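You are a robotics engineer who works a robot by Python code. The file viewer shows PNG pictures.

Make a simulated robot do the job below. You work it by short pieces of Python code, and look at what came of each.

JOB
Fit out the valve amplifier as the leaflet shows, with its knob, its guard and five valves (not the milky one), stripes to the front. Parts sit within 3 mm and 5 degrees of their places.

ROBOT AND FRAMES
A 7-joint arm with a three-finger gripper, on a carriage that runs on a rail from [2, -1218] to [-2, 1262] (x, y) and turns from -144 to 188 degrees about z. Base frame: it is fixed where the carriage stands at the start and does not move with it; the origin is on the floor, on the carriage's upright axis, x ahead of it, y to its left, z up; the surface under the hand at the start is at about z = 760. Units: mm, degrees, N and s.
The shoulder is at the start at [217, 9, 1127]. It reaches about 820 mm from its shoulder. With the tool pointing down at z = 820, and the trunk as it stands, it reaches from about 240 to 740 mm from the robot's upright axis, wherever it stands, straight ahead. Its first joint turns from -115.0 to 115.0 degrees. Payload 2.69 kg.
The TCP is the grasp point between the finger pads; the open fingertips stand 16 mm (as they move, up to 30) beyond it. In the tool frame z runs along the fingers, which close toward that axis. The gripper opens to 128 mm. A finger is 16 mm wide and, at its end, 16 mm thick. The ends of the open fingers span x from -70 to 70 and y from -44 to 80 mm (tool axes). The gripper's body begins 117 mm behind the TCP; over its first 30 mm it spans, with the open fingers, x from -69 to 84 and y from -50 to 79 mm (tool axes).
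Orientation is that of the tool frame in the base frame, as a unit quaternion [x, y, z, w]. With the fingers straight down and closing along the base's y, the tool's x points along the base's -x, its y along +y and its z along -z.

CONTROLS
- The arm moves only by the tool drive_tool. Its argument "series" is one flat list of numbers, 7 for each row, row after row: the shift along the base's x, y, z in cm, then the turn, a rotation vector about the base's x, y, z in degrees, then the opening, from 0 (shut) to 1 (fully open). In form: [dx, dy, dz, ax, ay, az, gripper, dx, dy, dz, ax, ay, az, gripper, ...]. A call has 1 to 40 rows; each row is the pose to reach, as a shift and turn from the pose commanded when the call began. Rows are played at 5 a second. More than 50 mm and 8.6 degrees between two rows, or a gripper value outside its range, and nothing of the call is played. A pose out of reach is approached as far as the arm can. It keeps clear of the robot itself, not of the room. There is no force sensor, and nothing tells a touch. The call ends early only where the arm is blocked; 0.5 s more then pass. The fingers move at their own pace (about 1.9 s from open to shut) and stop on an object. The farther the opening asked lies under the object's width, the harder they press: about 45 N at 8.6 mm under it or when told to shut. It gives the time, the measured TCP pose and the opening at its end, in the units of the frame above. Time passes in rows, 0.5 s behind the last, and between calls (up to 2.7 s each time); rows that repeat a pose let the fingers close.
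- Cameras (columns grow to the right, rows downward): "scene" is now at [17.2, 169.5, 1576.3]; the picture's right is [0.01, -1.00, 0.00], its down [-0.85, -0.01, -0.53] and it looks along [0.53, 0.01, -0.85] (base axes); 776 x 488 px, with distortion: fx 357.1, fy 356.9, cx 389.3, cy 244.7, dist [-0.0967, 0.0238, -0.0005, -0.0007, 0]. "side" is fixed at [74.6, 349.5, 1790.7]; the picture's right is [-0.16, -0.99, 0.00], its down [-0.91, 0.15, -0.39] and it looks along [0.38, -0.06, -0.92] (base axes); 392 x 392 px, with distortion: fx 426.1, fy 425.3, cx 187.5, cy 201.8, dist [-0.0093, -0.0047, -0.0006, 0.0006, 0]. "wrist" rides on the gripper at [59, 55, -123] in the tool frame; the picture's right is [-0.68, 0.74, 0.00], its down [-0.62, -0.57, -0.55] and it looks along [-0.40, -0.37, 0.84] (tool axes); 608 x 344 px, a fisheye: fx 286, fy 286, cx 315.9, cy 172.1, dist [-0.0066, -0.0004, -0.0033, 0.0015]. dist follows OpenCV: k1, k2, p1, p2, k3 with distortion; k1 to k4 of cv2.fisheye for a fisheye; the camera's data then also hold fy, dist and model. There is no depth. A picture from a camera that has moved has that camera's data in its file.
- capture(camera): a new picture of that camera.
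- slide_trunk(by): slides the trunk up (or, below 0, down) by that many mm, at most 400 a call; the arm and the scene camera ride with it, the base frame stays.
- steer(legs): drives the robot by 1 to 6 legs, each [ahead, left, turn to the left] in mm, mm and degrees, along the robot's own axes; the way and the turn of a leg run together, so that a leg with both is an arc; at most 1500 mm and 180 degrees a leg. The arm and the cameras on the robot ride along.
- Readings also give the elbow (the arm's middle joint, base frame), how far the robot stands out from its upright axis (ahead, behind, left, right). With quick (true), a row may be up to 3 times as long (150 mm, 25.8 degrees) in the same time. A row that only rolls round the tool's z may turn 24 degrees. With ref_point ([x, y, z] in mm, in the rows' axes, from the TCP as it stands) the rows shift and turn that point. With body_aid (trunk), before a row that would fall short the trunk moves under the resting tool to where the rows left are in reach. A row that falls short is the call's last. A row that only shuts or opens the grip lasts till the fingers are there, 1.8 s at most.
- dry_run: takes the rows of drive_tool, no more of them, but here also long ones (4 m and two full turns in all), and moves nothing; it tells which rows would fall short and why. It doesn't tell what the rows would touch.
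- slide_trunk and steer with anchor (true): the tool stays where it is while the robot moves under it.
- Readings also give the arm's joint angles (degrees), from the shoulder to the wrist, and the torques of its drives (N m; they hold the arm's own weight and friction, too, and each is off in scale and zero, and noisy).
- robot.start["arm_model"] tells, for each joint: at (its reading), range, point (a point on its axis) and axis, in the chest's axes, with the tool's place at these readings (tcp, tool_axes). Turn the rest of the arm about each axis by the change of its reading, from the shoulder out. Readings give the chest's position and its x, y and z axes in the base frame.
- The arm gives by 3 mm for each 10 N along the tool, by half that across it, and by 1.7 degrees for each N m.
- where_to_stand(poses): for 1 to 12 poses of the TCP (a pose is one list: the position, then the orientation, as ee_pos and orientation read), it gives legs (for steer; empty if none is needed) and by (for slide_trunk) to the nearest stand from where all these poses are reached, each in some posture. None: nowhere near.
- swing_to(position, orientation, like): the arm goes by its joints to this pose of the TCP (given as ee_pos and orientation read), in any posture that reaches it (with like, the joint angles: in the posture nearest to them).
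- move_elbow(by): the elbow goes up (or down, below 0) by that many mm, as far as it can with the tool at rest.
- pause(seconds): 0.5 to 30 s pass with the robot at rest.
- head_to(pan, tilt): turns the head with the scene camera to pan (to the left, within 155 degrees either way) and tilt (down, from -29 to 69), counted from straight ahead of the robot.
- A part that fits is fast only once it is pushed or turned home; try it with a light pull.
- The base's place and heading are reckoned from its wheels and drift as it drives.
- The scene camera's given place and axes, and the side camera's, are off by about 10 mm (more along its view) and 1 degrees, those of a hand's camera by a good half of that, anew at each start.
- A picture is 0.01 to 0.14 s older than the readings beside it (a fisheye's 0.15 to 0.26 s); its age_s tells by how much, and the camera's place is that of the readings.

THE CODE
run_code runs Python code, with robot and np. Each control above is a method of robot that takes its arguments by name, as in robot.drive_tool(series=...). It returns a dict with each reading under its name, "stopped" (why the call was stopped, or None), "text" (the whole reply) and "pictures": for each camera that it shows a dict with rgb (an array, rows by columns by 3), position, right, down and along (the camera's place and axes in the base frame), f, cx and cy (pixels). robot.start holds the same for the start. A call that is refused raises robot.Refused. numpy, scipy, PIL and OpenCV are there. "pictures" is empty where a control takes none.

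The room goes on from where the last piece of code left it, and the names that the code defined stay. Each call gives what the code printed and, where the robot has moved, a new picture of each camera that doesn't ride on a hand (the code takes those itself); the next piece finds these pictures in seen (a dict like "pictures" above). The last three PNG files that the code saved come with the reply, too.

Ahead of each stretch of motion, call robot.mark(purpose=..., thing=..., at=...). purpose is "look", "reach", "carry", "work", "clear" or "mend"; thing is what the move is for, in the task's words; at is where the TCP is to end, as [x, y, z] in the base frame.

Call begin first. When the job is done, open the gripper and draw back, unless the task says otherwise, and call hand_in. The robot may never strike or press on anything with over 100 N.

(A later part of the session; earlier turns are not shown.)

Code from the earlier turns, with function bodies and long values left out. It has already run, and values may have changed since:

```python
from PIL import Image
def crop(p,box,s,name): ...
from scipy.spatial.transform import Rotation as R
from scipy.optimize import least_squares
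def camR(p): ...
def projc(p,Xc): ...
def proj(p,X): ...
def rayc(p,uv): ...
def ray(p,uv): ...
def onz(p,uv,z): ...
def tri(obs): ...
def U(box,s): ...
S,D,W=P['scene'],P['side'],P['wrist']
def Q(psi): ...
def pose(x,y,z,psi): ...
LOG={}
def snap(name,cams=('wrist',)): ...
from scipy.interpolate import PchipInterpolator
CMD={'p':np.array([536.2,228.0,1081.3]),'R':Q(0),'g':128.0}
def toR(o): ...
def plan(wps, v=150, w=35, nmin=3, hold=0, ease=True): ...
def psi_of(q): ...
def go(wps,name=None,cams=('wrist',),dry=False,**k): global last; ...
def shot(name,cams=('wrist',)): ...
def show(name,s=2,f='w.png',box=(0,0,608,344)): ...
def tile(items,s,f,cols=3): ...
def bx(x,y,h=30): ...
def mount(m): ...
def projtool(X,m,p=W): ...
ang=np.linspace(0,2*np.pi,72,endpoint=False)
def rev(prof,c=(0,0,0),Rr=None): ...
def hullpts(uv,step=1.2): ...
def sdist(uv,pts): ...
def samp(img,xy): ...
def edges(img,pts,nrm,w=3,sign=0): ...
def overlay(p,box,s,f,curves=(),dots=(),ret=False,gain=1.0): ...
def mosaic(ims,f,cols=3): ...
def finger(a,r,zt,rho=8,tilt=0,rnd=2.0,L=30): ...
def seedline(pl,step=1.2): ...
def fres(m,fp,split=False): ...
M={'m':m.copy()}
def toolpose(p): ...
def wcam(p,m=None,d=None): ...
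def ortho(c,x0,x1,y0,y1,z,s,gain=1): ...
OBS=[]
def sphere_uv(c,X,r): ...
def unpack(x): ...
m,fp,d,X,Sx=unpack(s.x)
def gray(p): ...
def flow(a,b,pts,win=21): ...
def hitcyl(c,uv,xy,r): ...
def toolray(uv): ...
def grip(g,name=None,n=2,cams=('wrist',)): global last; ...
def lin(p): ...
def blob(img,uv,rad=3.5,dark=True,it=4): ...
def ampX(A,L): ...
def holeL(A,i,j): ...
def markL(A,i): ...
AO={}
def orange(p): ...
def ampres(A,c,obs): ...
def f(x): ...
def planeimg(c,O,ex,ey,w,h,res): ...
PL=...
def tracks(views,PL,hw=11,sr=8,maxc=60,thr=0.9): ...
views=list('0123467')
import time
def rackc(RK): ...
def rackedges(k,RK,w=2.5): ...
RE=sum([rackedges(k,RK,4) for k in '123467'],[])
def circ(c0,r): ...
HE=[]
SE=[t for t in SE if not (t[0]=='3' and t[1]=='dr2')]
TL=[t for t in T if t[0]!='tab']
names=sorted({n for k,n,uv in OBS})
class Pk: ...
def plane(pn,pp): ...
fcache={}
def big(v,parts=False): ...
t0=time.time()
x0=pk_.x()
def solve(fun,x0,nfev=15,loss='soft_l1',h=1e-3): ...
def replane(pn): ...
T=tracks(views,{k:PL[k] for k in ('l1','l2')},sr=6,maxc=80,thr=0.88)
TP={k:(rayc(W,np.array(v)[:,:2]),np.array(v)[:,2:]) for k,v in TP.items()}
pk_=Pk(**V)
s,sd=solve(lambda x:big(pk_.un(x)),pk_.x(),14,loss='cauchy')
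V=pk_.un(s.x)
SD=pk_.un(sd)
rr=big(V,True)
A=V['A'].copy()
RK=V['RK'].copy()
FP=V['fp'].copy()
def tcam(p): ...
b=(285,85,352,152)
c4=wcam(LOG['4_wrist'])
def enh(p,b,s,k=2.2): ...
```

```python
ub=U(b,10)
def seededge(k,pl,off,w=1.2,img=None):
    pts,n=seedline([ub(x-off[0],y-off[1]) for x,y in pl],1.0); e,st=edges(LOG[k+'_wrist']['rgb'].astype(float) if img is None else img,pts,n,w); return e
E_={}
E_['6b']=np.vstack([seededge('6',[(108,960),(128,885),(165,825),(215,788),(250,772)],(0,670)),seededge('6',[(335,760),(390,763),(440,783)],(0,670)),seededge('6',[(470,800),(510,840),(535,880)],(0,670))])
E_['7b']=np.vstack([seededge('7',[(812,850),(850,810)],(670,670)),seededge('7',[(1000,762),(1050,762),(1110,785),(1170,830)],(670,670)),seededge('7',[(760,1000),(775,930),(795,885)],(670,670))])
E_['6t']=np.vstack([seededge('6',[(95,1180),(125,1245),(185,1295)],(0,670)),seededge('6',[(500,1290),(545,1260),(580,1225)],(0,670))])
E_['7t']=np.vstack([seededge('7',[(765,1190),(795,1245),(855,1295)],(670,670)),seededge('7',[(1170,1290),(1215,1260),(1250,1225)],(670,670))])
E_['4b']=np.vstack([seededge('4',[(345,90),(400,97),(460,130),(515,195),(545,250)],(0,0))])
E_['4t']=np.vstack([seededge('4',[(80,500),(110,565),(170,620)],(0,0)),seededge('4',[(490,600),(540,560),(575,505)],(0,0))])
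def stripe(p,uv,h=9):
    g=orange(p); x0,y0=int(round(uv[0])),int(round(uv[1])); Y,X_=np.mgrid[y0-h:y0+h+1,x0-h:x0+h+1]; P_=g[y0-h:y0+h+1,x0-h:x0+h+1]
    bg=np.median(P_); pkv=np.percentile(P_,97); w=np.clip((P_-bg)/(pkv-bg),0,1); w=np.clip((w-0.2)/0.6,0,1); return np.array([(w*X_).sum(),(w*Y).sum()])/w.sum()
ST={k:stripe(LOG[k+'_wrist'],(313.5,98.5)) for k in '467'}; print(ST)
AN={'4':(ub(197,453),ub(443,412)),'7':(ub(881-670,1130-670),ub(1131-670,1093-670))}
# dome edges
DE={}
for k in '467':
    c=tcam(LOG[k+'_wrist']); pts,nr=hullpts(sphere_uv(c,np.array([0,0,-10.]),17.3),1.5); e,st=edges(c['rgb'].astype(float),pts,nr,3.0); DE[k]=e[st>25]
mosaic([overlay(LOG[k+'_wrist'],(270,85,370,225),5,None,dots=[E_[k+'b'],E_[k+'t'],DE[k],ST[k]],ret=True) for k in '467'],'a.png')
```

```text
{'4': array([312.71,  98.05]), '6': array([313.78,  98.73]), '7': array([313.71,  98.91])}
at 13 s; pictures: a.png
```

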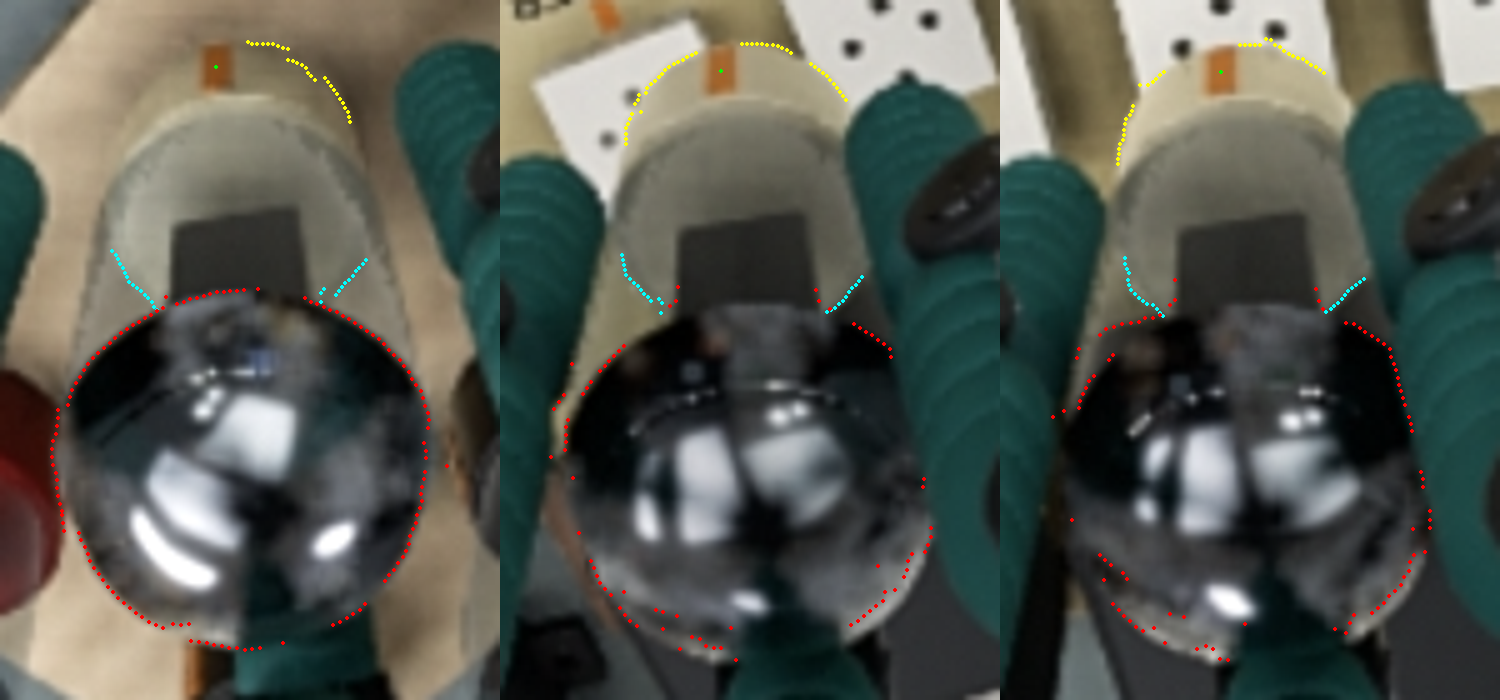

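```python
pts4,nr4=hullpts(sphere_uv(c4,V['Sre'][:3],V['Sre'][3]),1.5)
for k,sh in (('5',(0.7,2.8)),('6',(0.7,2.8)),('7',(0.7,2.8))):
    e,st=edges(LOG[k+'_wrist']['rgb'].astype(float),pts4+sh,nr4,1.5); DE[k]=e[st>20]
def vres(dim,O,Rv,c,eb=None,et=None,ed=None,st=None,an=None):
    rb,hb,hd,rd,hs,wa,ta,za=dim; r=[]
    if eb is not None: r.append(sdist(proj(c,rev([(rb,0),(rb,hb)],O,Rv)),eb)/0.6)
    if et is not None: r.append(sdist(proj(c,rev([(rb,hb)],O,Rv)),et)/1.0)
    if ed is not None: r.append(sdist(sphere_uv(c,O+Rv@[0,0,hd],rd),ed)/1.2)
    if st is not None: r.append((proj(c,O+Rv@[-rb-0.3,0,hs])[0]-st)/0.15)
    if an is not None: r.append(((proj(c,O+np.array([[-ta,-wa,za],[-ta,wa,za]])@Rv.T)-np.array(an))/0.3).ravel())
    return np.concatenate(r)
RT=Q(30).inv().as_matrix()   # world axes at psi=30 -> tool
def inhand(h): return RT@np.array([h[0],h[1],h[2]]),RT@R.from_rotvec(h[3:6],degrees=True).as_matrix()
def f(x):
    dim=x[:8]; O4=x[8:11]; R4=R.from_euler('z',x[11],degrees=True).as_matrix(); O,Rv=inhand(x[12:18])
    r=[vres(dim,O4,R4,c4,E_['4b'],E_['4t'],DE['4'],ST['4'],AN['4']),[(O4[2]-RK[2])/1.0,(dim[2]-79.3)/1.0,(dim[6]-3)/2,(x[14]+69.3)/1.2]]
    for k in '67': r.append(vres(dim,O,Rv,tcam(LOG[k+'_wrist']),E_[k+'b'],E_[k+'t'],DE[k],ST[k],AN.get(k)))
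    r.append(sdist(sphere_uv(tcam(LOG['5_wrist']),O+Rv@[0,0,dim[2]],dim[3]),DE['5'])/1.2)
    # the fingers hold the glass on the tool axis
    Xa=O+Rv@[0,0,55]; r.append(Xa[:2]/0.3)
    return np.concatenate(r)
s,sd=solve(f,np.array([17,22,79.3,17.3,11,9,3,35,385,183,773.3,-56,0,0,-69.3,0,0,0.]),40,loss='cauchy')
print(s.x);print(sd)
dimR=s.x[:8].copy(); hR=s.x[12:18].copy(); O,Rv=inhand(hR)
ims=[]
for k in '67':
    c=tcam(LOG[k+'_wrist']); ims.append(overlay(c,(270,85,370,225),6,None,[proj(c,rev([(dimR[0],0)],O,Rv)),proj(c,rev([(dimR[0],dimR[1])],O,Rv)),sphere_uv(c,O+Rv@[0,0,dimR[2]],dimR[3])],[E_[k+'b'],E_[k+'t'],DE[k],ST[k]],ret=True))
mosaic(ims,'a.png',2)
def report(k,h,i,A=None):
    A=globals()['A'] if A is None else A
    c=wcam(LOG[k+'_wrist']); O,Rv=inhand(h); Ow=c['tcp']+c['Rt']@O; Rw=c['Rt']@Rv
    S_=ampX(A,[0,i*A[4],0])[0]; rv=R.from_matrix(Rw).as_rotvec(degrees=True)-[0,0,A[3]]
    print('base-socket',Ow-S_,'tips(12)',Ow+Rw@[0,0,-12]-S_,'rot',rv,'tcp',c['tcp'],'tcp-cmd',c['tcp']-LOG[k+'_wrist']['cmd']); return Ow-S_,rv
report('7',hR,0)
```

```text
[ 17.    22.    79.3   17.3   15.18   7.74   3.    32.23 385.   183.   773.3  -56.     0.    -0.   -69.3    0.     0.    -0.  ]
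[ 0.26  1.22  0.56  0.13  3.17  2.35  2.    5.25  0.21  0.46  0.85 12.14  0.44  0.23  0.71  0.21  0.43 15.81]
base-socket [ 3.09  1.81 45.06] tips(12) [ 3.1   1.84 33.06] rot [ 0.16 -0.08 -0.01] tcp [419.27 499.24 939.9 ] tcp-cmd [ 0.27  0.74 -0.1 ]
at 13 s; pictures: a.png
```

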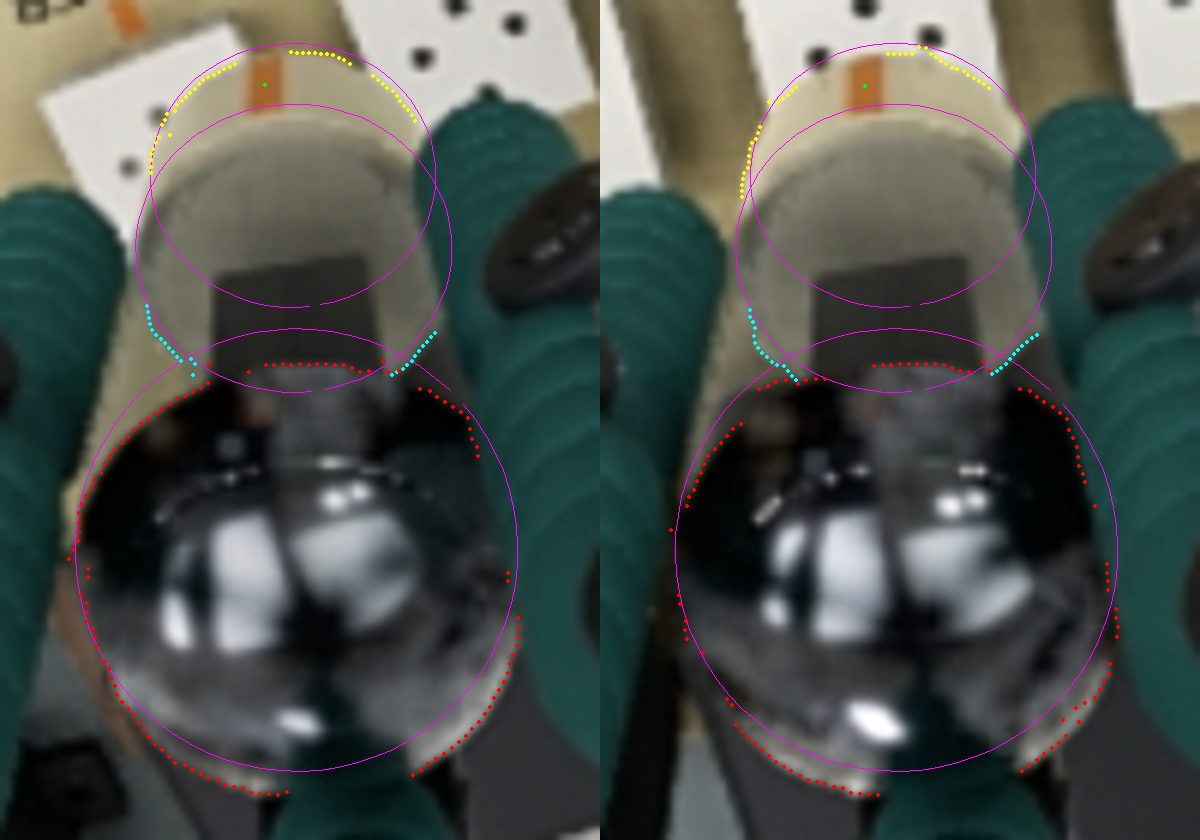

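```python
def gn(fun,x0,it=25,h=1e-3,c=1.5,verbose=False):
    x=np.array(x0,float); lam=1e-4
    for i in range(it):
        cc=max(c,30*0.5**i); r=fun(x); w=1/np.sqrt(1+(r/cc)**2)
        J=np.stack([(fun(x+h*e)-r)/h for e in np.eye(len(x))],1)*w[:,None]; H=J.T@J; g=J.T@(r*w); cost=np.log1p((r/cc)**2).sum()
        for _ in range(8):
            dx=-np.linalg.solve(H+lam*np.diag(np.diag(H))+1e-9*np.eye(len(x)),g)
            if np.log1p((fun(x+dx)/cc)**2).sum()<=cost: x=x+dx; lam=max(lam/5,1e-8); break
            lam*=8
        if cc==c and np.abs(dx).max()<2e-3: break
    return x,np.sqrt(np.diag(np.linalg.pinv(H))),fun(x)
def f(x,axis=False):
    dim=x[:8]; O4=x[8:11]; R4=R.from_euler('z',x[11],degrees=True).as_matrix(); O,Rv=inhand(x[12:18])
    r=[vres(dim,O4,R4,c4,E_['4b'],E_['4t'],DE['4'],ST['4'],AN['4']),[(O4[2]-RK[2])/1.0,(dim[2]-79.3)/1.0,(dim[6]-3)/2,(x[14]+69.3)/1.2]]
    for k in '67': r.append(vres(dim,O,Rv,tcam(LOG[k+'_wrist']),E_[k+'b'],E_[k+'t'],DE[k],ST[k],AN.get(k)))
    r.append(sdist(sphere_uv(tcam(LOG['5_wrist']),O+Rv@[0,0,dim[2]],dim[3]),DE['5'])/1.2)
    if axis: Xa=O+Rv@[0,0,55]; r.append(Xa[:2]/0.3)
    return np.concatenate(r)
x0=np.array([17,22,79.3,17.3,11,9,3,35,385,183,773.3,-56,0,0,-69.3,0,0,0.])
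for ax in (True,False):
    x,sd,r=gn(lambda x:f(x,ax),x0); print(x);print(sd,np.log1p((r/1.5)**2).sum())
dimR=x[:8].copy(); hR=x[12:18].copy(); O,Rv=inhand(hR)
def fitfingers(k,op=None):
    p=LOG[k+'_wrist']; c=tcam(p); out={}; op=p['opening'] if op is None else op
    for a in (-30,90):
        x=np.array([op/2+8,0,29.5]); 
        def mod(x): return proj(c,finger(a,x[0],x[2],FP[9],-1.5,FP[10],L=25)+x[1]*np.array([-np.sin(np.radians(a)),np.cos(np.radians(a)),0]))
        for w in (3,1.5):
            pts,n=hullpts(mod(x),1.0); ok=(n[:,1]<0.1); e,st=edges(p['rgb'].astype(float),pts[ok],n[ok],w); e=e[st>20]
            x,sd,r=gn(lambda x:np.r_[sdist(mod(x),e)/0.5,x[1]/0.3,(x[2]-29.5)/1],x,c=1)
        out[a]=(x,hullpts(mod(x))[0],e); print(k,a,'r-8,lat,zt',x-[8,0,0],sd,'op/2',op/2)
    return out
ims=[]
for k in '47':
    ff=fitfingers(k); c=tcam(LOG[k+'_wrist'])
    ims.append(overlay(c,(240,85,400,245),5,None,[ff[a][1] for a in ff]+([proj(c,rev([(dimR[0],0)],O,Rv)),proj(c,rev([(dimR[0],dimR[1])],O,Rv)),sphere_uv(c,O+Rv@[0,0,dimR[2]],dimR[3])] if k=='7' else []),[ff[a][2] for a in ff],ret=True))
mosaic(ims,'a.png',2); report('7',hR,0)
```

```text
[ 16.85  22.31  79.1   17.08  11.77   7.83   2.1   26.07 384.99 183.32 774.06 -59.07  -0.02  -0.27 -66.34  -0.4    0.64  -1.88]
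[0.14 0.68 0.46 0.08 0.3  0.13 0.68 1.51 0.14 0.29 0.74 0.38 0.3  0.09 0.7  0.07 0.15 0.3 ] 153.70014182116245
[ 17.09  21.98  79.35  17.3   11.65   7.92   2.15  25.95 385.27 182.64 772.67 -59.11   0.76  -0.4  -68.07  -0.35   0.81  -1.86]
[0.17 0.7  0.45 0.1  0.3  0.13 0.68 1.51 0.17 0.37 0.84 0.37 0.39 0.09 0.86 0.07 0.16 0.3 ] 151.16416773360783
4 -30 r-8,lat,zt [24.21  0.11 29.62] [0.07 0.24 0.59] op/2 24.25
4 90 r-8,lat,zt [24.17 -0.05 29.84] [0.08 0.22 0.69] op/2 24.25
7 -30 r-8,lat,zt [17.04  0.03 29.56] [0.06 0.23 0.58] op/2 17.6
7 90 r-8,lat,zt [17.12 -0.01 29.69] [0.11 0.21 0.67] op/2 17.6
base-socket [ 3.85  1.4  46.29] tips(12) [ 3.7   1.36 34.29] rot [-0.19  0.74 -1.87] tcp [419.27 499.24 939.9 ] tcp-cmd [ 0.27  0.74 -0.1 ]
at 13 s; pictures: a.png
```

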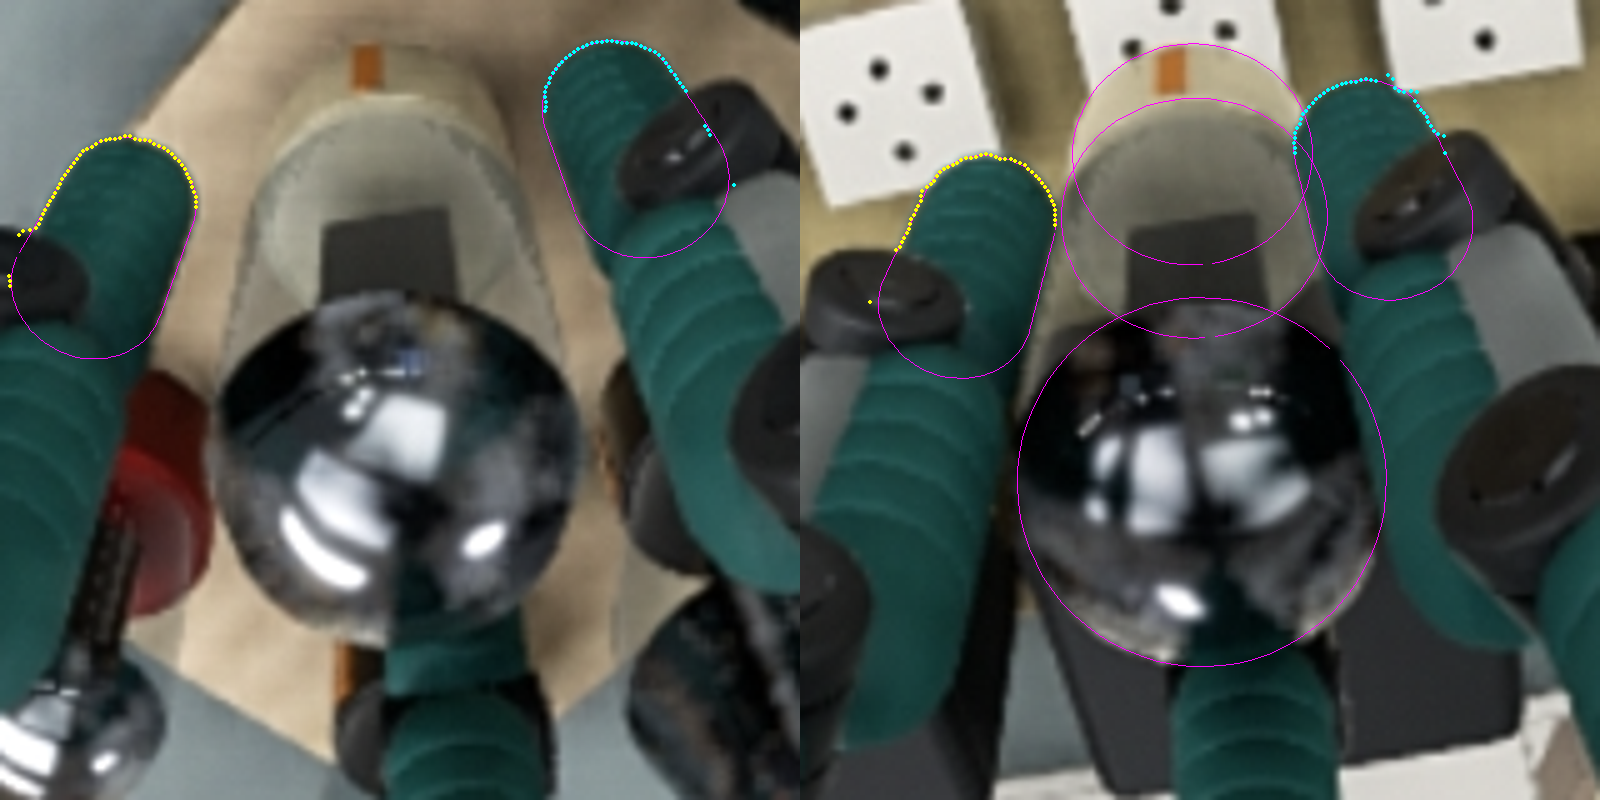

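```python
hR=np.array([0.08,-0.29,-66.6,-0.4,0.64,-1.87])
_plan0=plan
def plan(wps,v=150,w=35,nmin=3,hold=0,ease=True):
    Ps=[CMD['p']]+[np.array(a[0],float) for a in wps]
    Rs=[CMD['R']]+[toR(a[1]) for a in wps]; Gs=[CMD['g']]+[a[2] for a in wps]
    rv=[(x*CMD['R'].inv()).as_rotvec(degrees=True) for x in Rs]; T=[0]
    for i in range(1,len(Ps)):
        vv=wps[i-1][3] if len(wps[i-1])>3 else v
        T.append(T[-1]+max(np.linalg.norm(Ps[i]-Ps[i-1])/vv,np.linalg.norm(rv[i]-rv[i-1])/w*1.1,abs(Gs[i]-Gs[i-1])/70,1e-3))
    Y=np.c_[(np.array(Ps)-CMD['p'])/10,np.array(rv),np.array(Gs)/128]; f=PchipInterpolator(T,Y)
    n=max(nmin,int(np.ceil(T[-1]*5))+(2 if ease else 0))
    while True:
        if ease:
            sp=np.ones(n); sp[0]=0.55; sp[-1]=0.04; sp[-2]=0.35
            if n>5: sp[-3]=0.75
        else: sp=np.ones(n)
        s=np.cumsum(sp)/sp.sum(); rows=f(np.minimum(s*T[-1],T[-1])); rows[:,6]=np.clip(rows[:,6],0,1)
        d=np.diff(np.vstack([Y[0],rows]),axis=0)
        if np.linalg.norm(d[:,:3],axis=1).max()<4.9 and np.linalg.norm(d[:,3:6],axis=1).max()<8.4: break
        n+=1
    return np.vstack([rows]+[rows[-1]]*hold),Ps[-1],Rs[-1],Gs[-1]
def findamp(k,skip=(),show_=True,it=2):
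    p=LOG[k+'_wrist']; g=lin(p).mean(2); og=orange(p); p['d']=np.zeros(6)
    for rep in range(it):
        c=wcam(p); obs=[]
        for i in range(-2,3):
            for j in range(4):
                if i in skip: continue
                q=proj(c,ampX(A,holeL(A,i,j)))[0]; sc_=286/np.linalg.norm(ampX(A,holeL(A,i,j))[0]-c['position']); rad=2.7*sc_
                uv,ct=blob(g,q,rad*(1.3 if rep==0 else 1))
                if uv is None or ct<0.4 or np.linalg.norm(uv-q)>(3.5 if rep==0 else 1.0): continue
                ring=samp(g,uv+(rad+1.0)*np.c_[np.cos(ang),np.sin(ang)])[:,0]
                if ring.min()<0.8*np.median(ring) or np.median(ring)<0.25: continue
                obs.append(('h',i,j,uv))
            q=proj(c,ampX(A,markL(A,i)))[0]
            if q[1]>8:
                uv,ct=blob(og,q,6,dark=False)
                if uv is not None and ct>30 and np.linalg.norm(uv-q)<(3.5 if rep==0 else 1.0): obs.append(('m',i,0,uv))
        def f(d):
            e,w=ampres(A,wcam(p,d=d),obs); return np.r_[(e*w[:,None]).ravel(),d/np.array([.8,.8,.8,.15,.15,.15])]
        d,sd,r=gn(f,p['d']); p['d']=d
    AO[k]=obs; c=wcam(p)
    print(k,'n',len(obs),'holes',sum(o[0]=='h' for o in obs),'d',d,'rms',np.sqrt(np.mean(r[:-6]**2)).round(2))
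    return c
go([((415.8,496.9,909),31.9,28.5)],name='8',v=60)
c=findamp('8'); report('8',hR,0); print(stripe(LOG['8_wrist'],(313.5,98.5)))
def sockcurves(c,i,rb=17):
    S_=ampX(A,[0,i*A[4],0])[0]
    return [proj(c,circ(S_,rb))]+[proj(c,circ(ampX(A,holeL(A,i,j))[0],2)) for j in range(4)]
overlay(c,(150,20,500,200),4,'a.png',sockcurves(c,0),[np.array([o[3] for o in AO['8']])])
```

```text
8 rows 5 t 14.6 cmd [415.8 496.9 909. ] ee [416.9, 496.9, 910.1] d [1.1 0.  1.1] ypr [31.8  -0.22  0.06] open 35.2
   joints [-63.2, 48.0, 27.6, 127.3, -7.5, 28.9, -23.7] tq [-1.32, 0.37, -12.43, -3.24, 0.08, 0.05, -0.3] chest [-0.6, 278.6, 1147.7]
8 n 19 holes 14 d [-0.43 -0.4  -0.1   0.16  0.05  0.03] rms 0.46
base-socket [ 0.06 -0.58 17.72] tips(12) [-0.03 -0.63  5.72] rot [-0.21  0.46 -0.05] tcp [416.04 497.1  909.85] tcp-cmd [0.24 0.2  0.85]
[313.73  98.9 ]
at 15 s; pictures: scene, side, a.png
```

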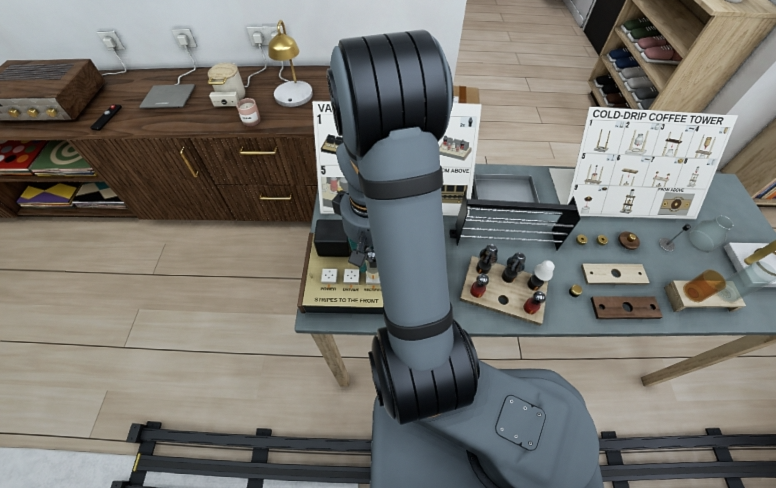

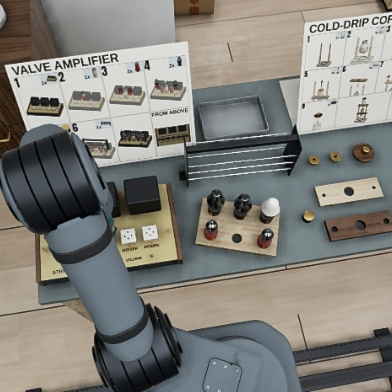

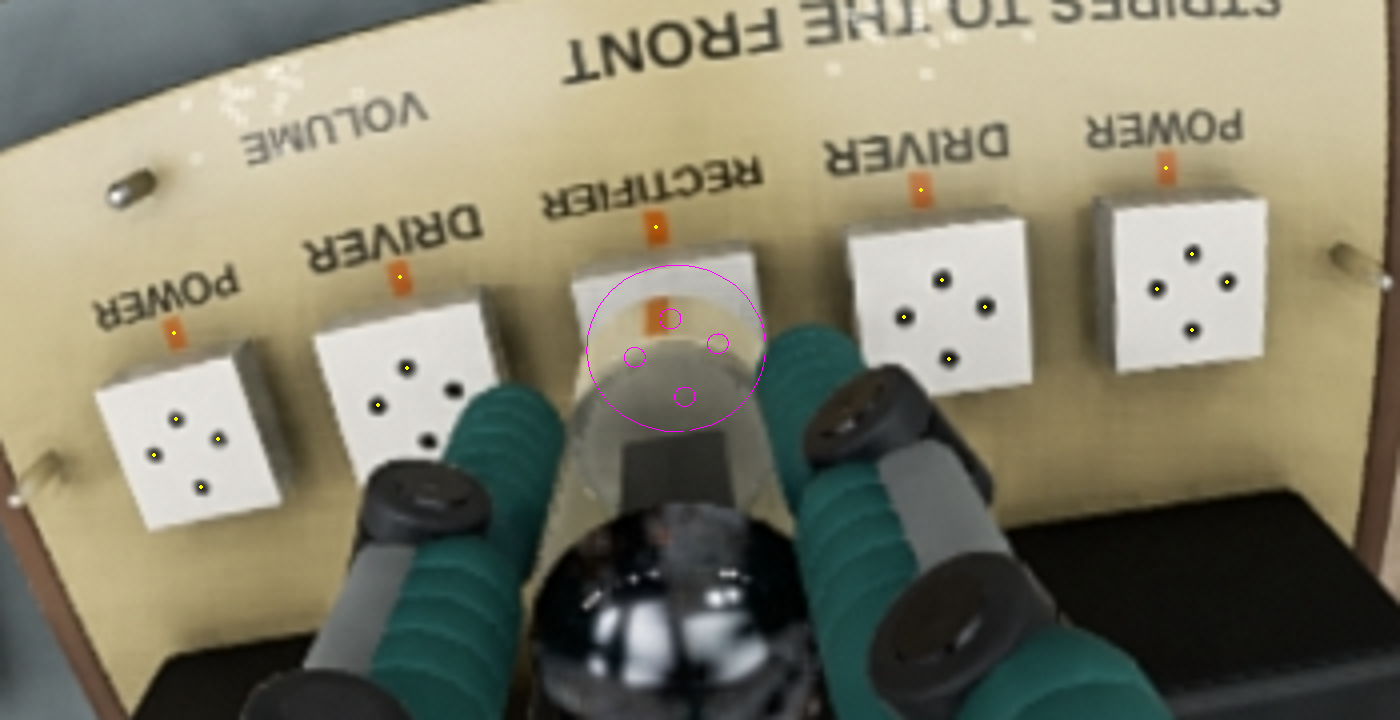

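```python
robot.mark(purpose='work',thing='rectifier valve',at=[416,497.5,891])
go([((415.8,497.5,906),31.9,28.5),((415.8,497.5,897),31.9,28.5)],name='9',v=25)
c=findamp('9'); report('9',hR,0); print(stripe(LOG['9_wrist'],(313.5,98.5)))
overlay(c,(230,60,420,200),6,'a.png',sockcurves(c,0)[:1],[np.array([o[3] for o in AO['9']])])
```

```text
9 rows 5 t 15.8 cmd [415.8 497.5 897. ] ee [415.8, 497.4, 900.1] d [ 0.  -0.1  3.1] ypr [31.8  -0.36 -0.02] open 35.2
   joints [-63.6, 48.3, 29.4, 127.6, -7.1, 26.3, -22.8] tq [-1.93, -0.02, -10.39, -2.41, 0.18, 0.17, -0.22] chest [-1.0, 278.3, 1147.8]
9 n 19 holes 14 d [ 0.46 -0.03 -0.46  0.1  -0.    0.03] rms 0.35
base-socket [0.08 0.14 7.06] tips(12) [ 0.01  0.08 -4.94] rot [-0.29  0.35 -0.07] tcp [415.94 497.92 899.19] tcp-cmd [0.14 0.42 2.19]
[313.71  98.96]
at 16 s; pictures: scene, side, a.png
```

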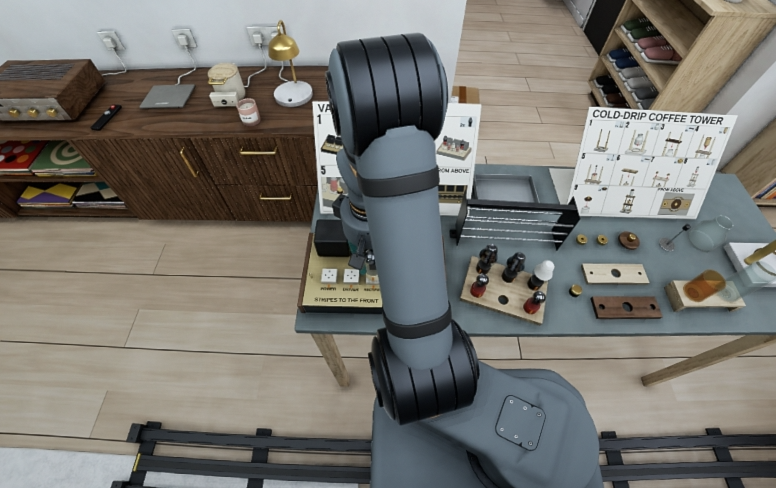

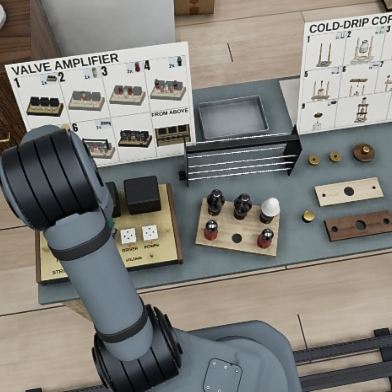

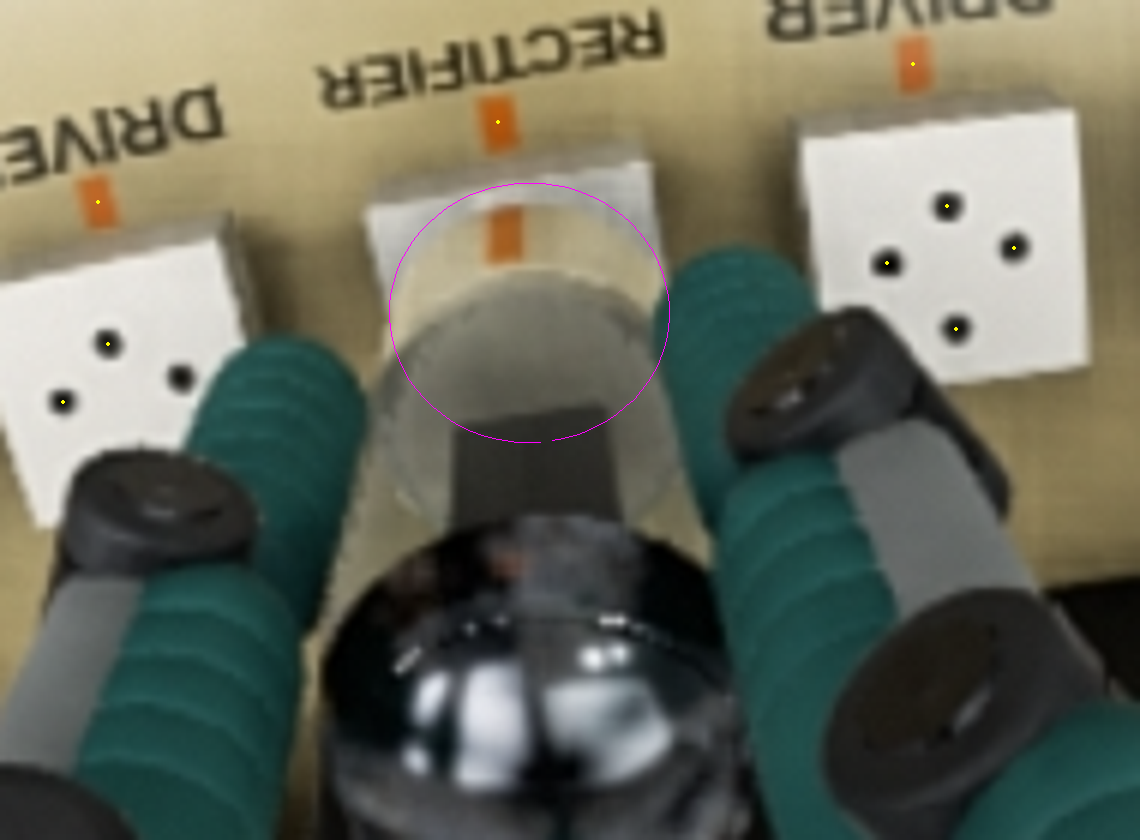

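```python
go([((415.8,497.5,892),31.9,28.5)],name='10',v=25)
c=findamp('10'); report('10',hR,0); print(stripe(LOG['10_wrist'],(313.5,98.5)))
overlay(c,(230,60,420,200),6,'a.png',sockcurves(c,0)[:1],[np.array([o[3] for o in AO['10']])])
```

```text
10 rows 3 t 16.6 cmd [415.8 497.5 892. ] ee [415.7, 497.8, 898.2] d [-0.1  0.3  6.2] ypr [31.8  -0.36 -0.02] open 35.2
   joints [-63.6, 48.2, 30.0, 127.4, -6.9, 25.9, -22.7] tq [-0.41, -0.02, -7.72, -1.97, 0.21, -0.12, -0.29] chest [-1.8, 278.2, 1149.0]
10 n 19 holes 14 d [-0.14 -0.24 -0.83  0.    0.    0.05] rms 0.44
base-socket [0.06 0.11 4.93] tips(12) [ 0.    0.04 -7.07] rot [-0.32  0.28 -0.03] tcp [415.83 497.92 897.06] tcp-cmd [0.03 0.42 5.06]
[313.76  99.02]
at 17 s; pictures: scene, side, a.png
```

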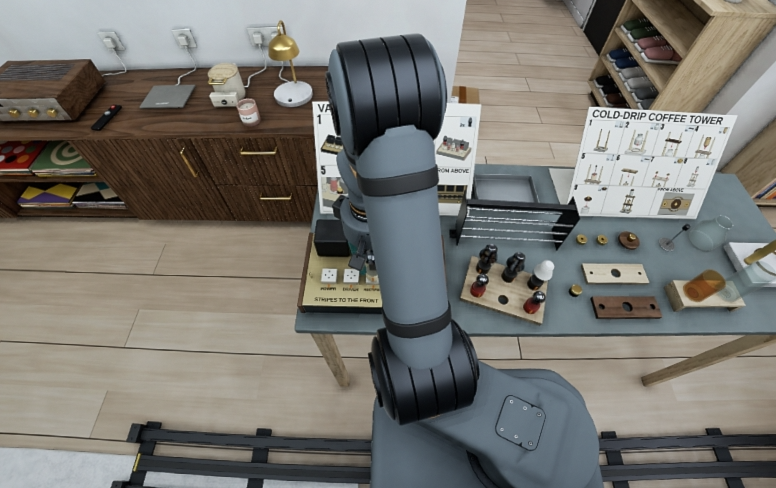

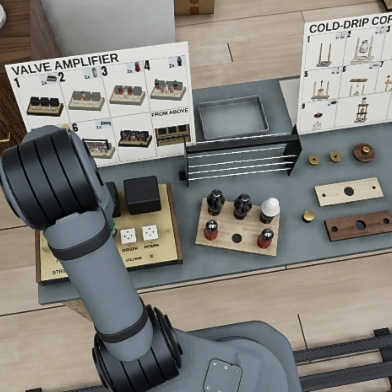

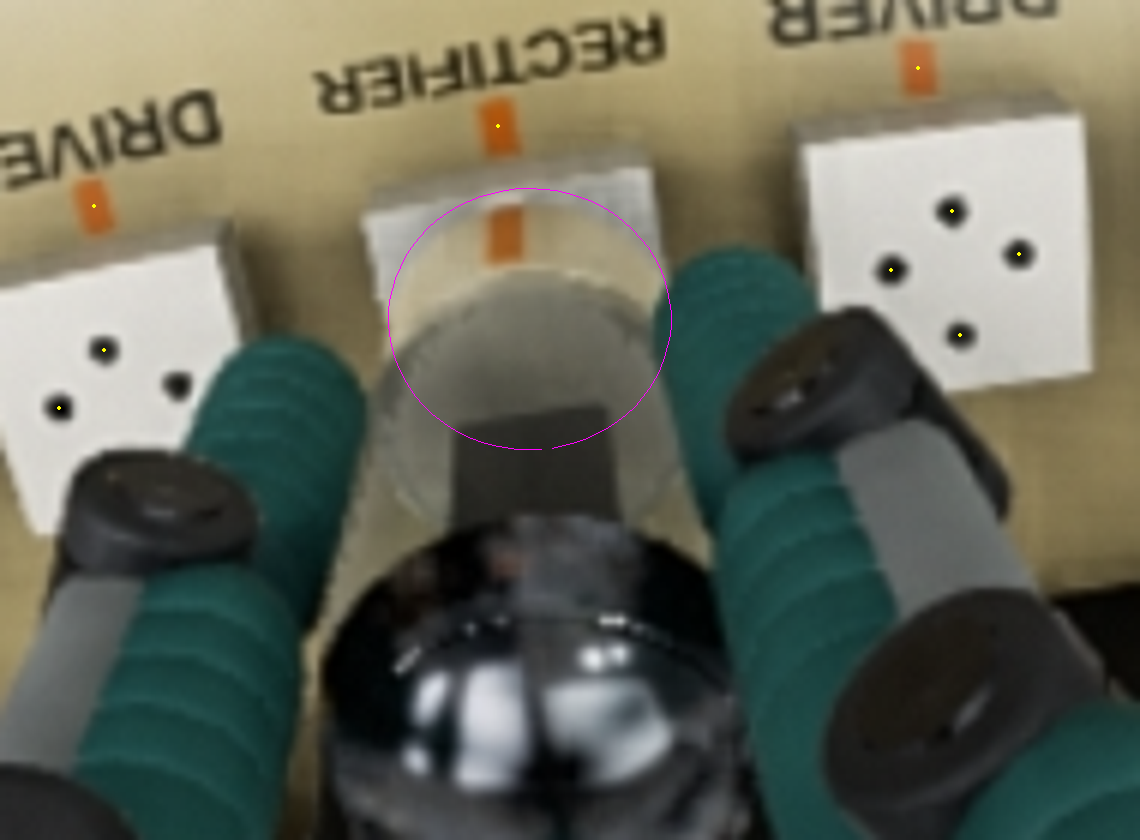

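```python
go([((415.8,497.5,884.5),31.9,28.5)],name='11',v=25)
c=findamp('11'); report('11',hR,0); print(stripe(LOG['11_wrist'],(313.5,98.5)))
overlay(c,(230,60,420,200),6,'a.png',sockcurves(c,0)[:1],[np.array([o[3] for o in AO['11']])])
```

```text
11 rows 4 t 17.5 cmd [415.8 497.5 884.5] ee [415.8, 497.2, 894.1] d [ 0.  -0.3  9.6] ypr [31.58 -0.22  0.06] open 35.2
   joints [-63.4, 48.2, 30.9, 127.4, -6.1, 24.9, -23.2] tq [-0.17, -0.22, -5.68, -1.02, 0.1, -0.15, -0.37] chest [-2.2, 280.2, 1148.4]
11 n 19 holes 14 d [ 0.13  0.4  -1.19  0.23 -0.02  0.08] rms 0.47
base-socket [0.17 0.06 0.6 ] tips(12) [  0.09   0.07 -11.4 ] rot [ 0.04  0.39 -0.13] tcp [416.07 497.46 892.73] tcp-cmd [ 0.27 -0.04  8.23]
[313.73  98.95]
at 18 s; pictures: scene, side, a.png
```

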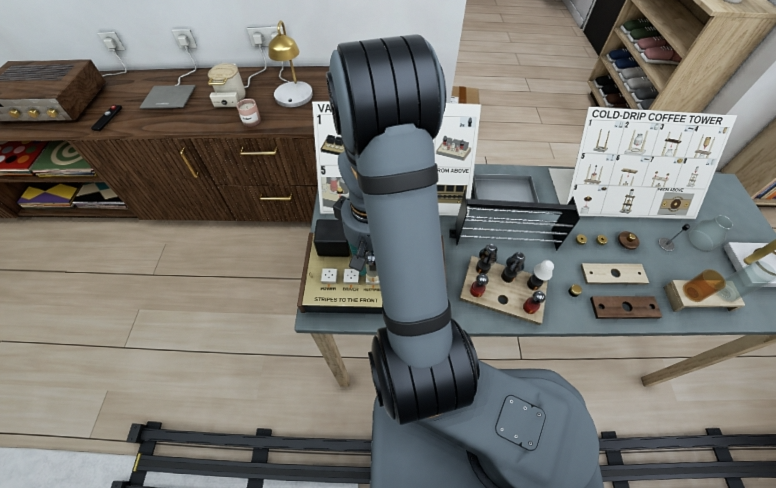

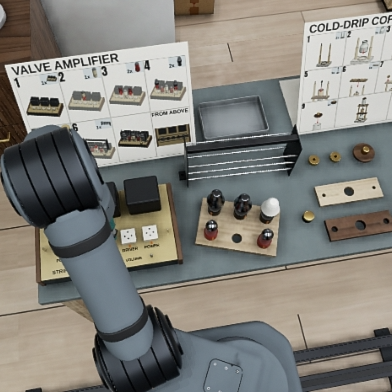

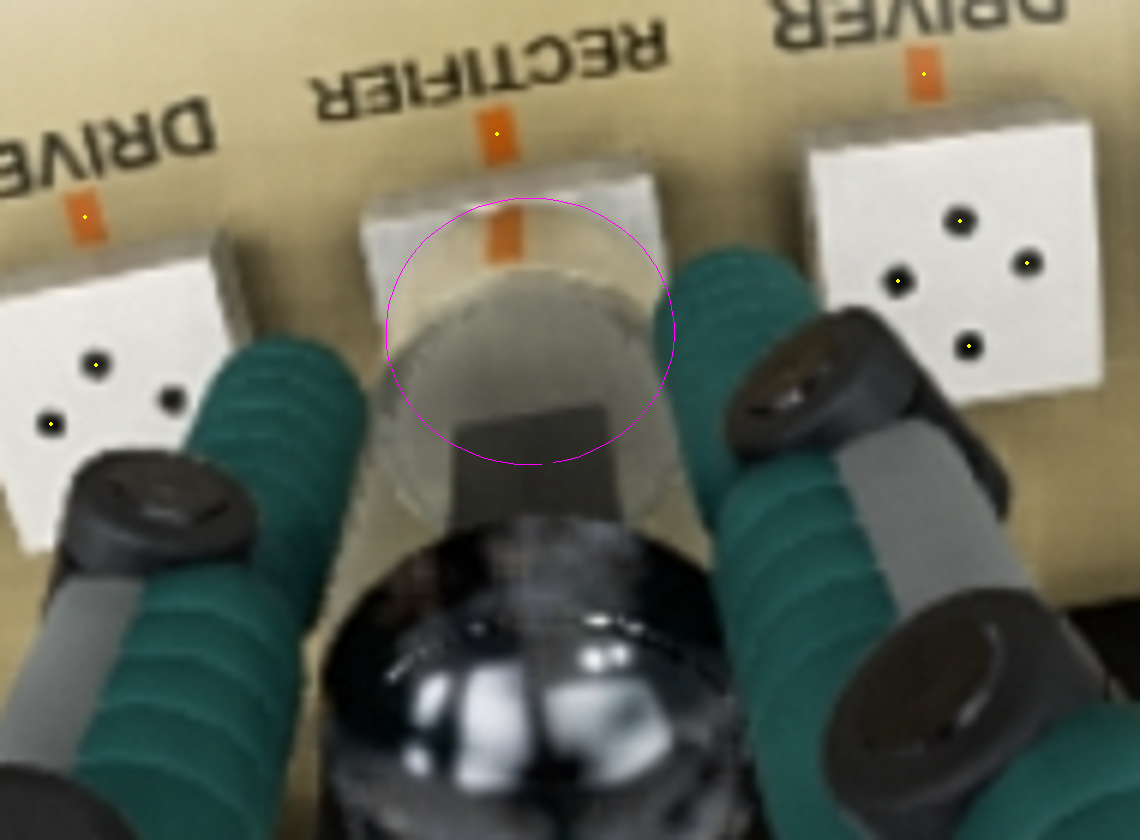

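```python
go([((415.8,497.5,881.5),31.9,28.5)],name='12',v=25)
c=findamp('12'); report('12',hR,0); print(stripe(LOG['12_wrist'],(313.5,98.5)))
```

```text
12 rows 3 t 18.2 cmd [415.8 497.5 881.5] ee [415.7, 497.1, 894.0] d [-0.1 -0.4 12.5] ypr [31.69 -0.38  0.35] open 35.2
   joints [-63.4, 48.3, 30.9, 127.5, -6.0, 24.6, -23.1] tq [-1.14, 0.11, -2.86, -0.09, -0.02, -0.41, -0.28] chest [-1.8, 278.9, 1148.1]
12 n 19 holes 14 d [ 0.62 -0.19 -0.82  0.14 -0.03  0.06] rms 0.45
base-socket [0.28 0.04 0.53] tips(12) [  0.23   0.06 -11.47] rot [ 0.11  0.21 -0.13] tcp [415.97 497.35 892.66] tcp-cmd [ 0.17 -0.15 11.16]
[313.68  98.9 ]
at 18 s; pictures: scene, side
```

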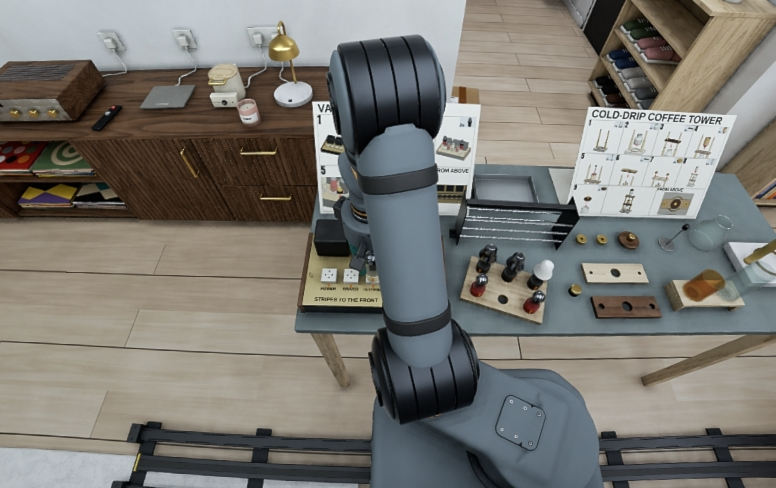

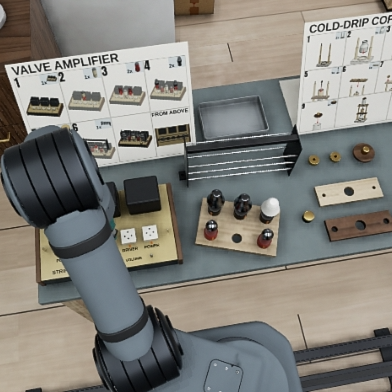

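```python
go([((415.8,497.5,893.6),31.9,28.5)],name='13',v=30)
c=findamp('13'); report('13',hR,0); print(stripe(LOG['13_wrist'],(313.5,98.5)))
```

```text
13 rows 5 t 19.3 cmd [415.8 497.5 893.6] ee [416.0, 497.4, 894.1] d [ 0.2 -0.1  0.5] ypr [31.69 -0.22  0.06] open 35.2
   joints [-63.4, 48.2, 30.4, 127.8, -6.4, 24.9, -22.8] tq [-0.53, -0.1, -13.13, -3.86, 0.01, 0.1, -0.34] chest [0.4, 280.0, 1149.5]
13 n 19 holes 14 d [ 0.99 -0.   -1.53  0.27 -0.03  0.04] rms 0.41
base-socket [0.37 0.03 0.54] tips(12) [  0.29   0.02 -11.46] rot [-0.05  0.38 -0.13] tcp [416.25 497.53 892.67] tcp-cmd [ 0.45  0.03 -0.93]
[313.69  98.92]
at 19 s; pictures: scene, side
```

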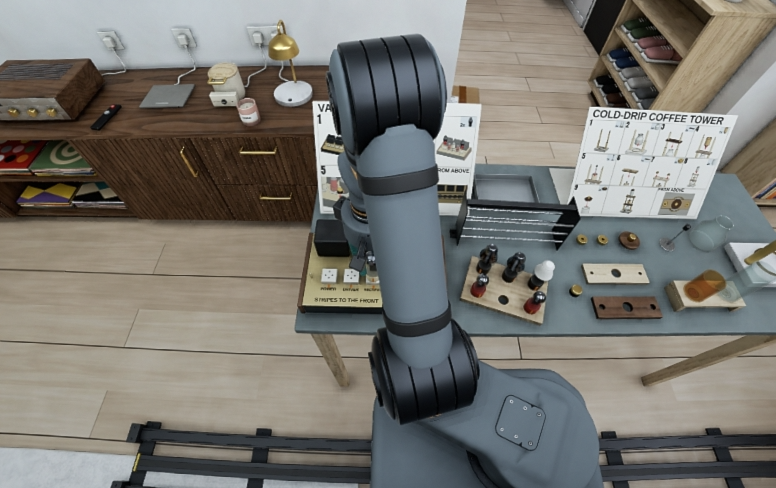

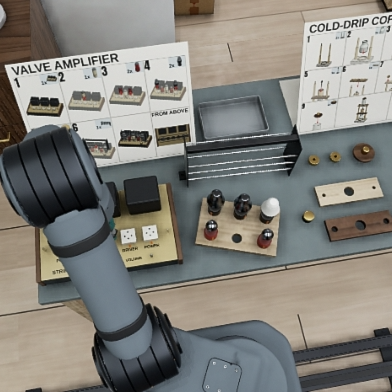

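```python
def rk(a,b): return R.from_euler('z',RK[3],degrees=True).apply([a,b,0])+RK[:3]+[0.2,0.4,0]
POS={'dr1':rk(-33,66),'dr2':rk(-33,-66),'pw1':rk(33,66),'pw2':rk(33,0),'mk':rk(33,-66)}
print(POS)
profP=[(17,0),(17,22),(15,22),(22,62),(22,70),(13,88),(12,100),(8,104)]
def rings(c,prof,O,Rv=None): return [proj(c,rev([pr],O,Rv)) for pr in prof]
ims=[]
for k,bb in (('4',(400,70,560,230)),('6',(80,150,240,250)),('7',(10,130,170,240)),('1',(160,0,320,110))):
    c=wcam(LOG[k+'_wrist']); ims.append(overlay(c,bb,5,None,ret=True,gain=1.5))
mosaic(ims,'a.png',2)
ims=[]
for k,bb in (('4',(400,70,560,230)),('6',(80,150,240,250)),('7',(10,130,170,240)),('1',(160,0,320,110))):
    c=wcam(LOG[k+'_wrist']); ims.append(overlay(c,bb,5,None,sum([rings(c,profP,POS[n]) for n in ('pw1','mk')],[]),ret=True,gain=1.5))
mosaic(ims,'b.png',2)
crop(LOG['7_scene'],(455,235,565,330),10,'c.png')
```

```text
{'dr1': array([406.08, 245.68, 773.34]), 'dr2': array([363.81, 120.64, 773.34]), 'pw1': array([468.6 , 224.55, 773.34]), 'pw2': array([447.47, 162.02, 773.34]), 'mk': array([426.33,  99.5 , 773.34])}
at 19 s; pictures: a.png, b.png, c.png
```

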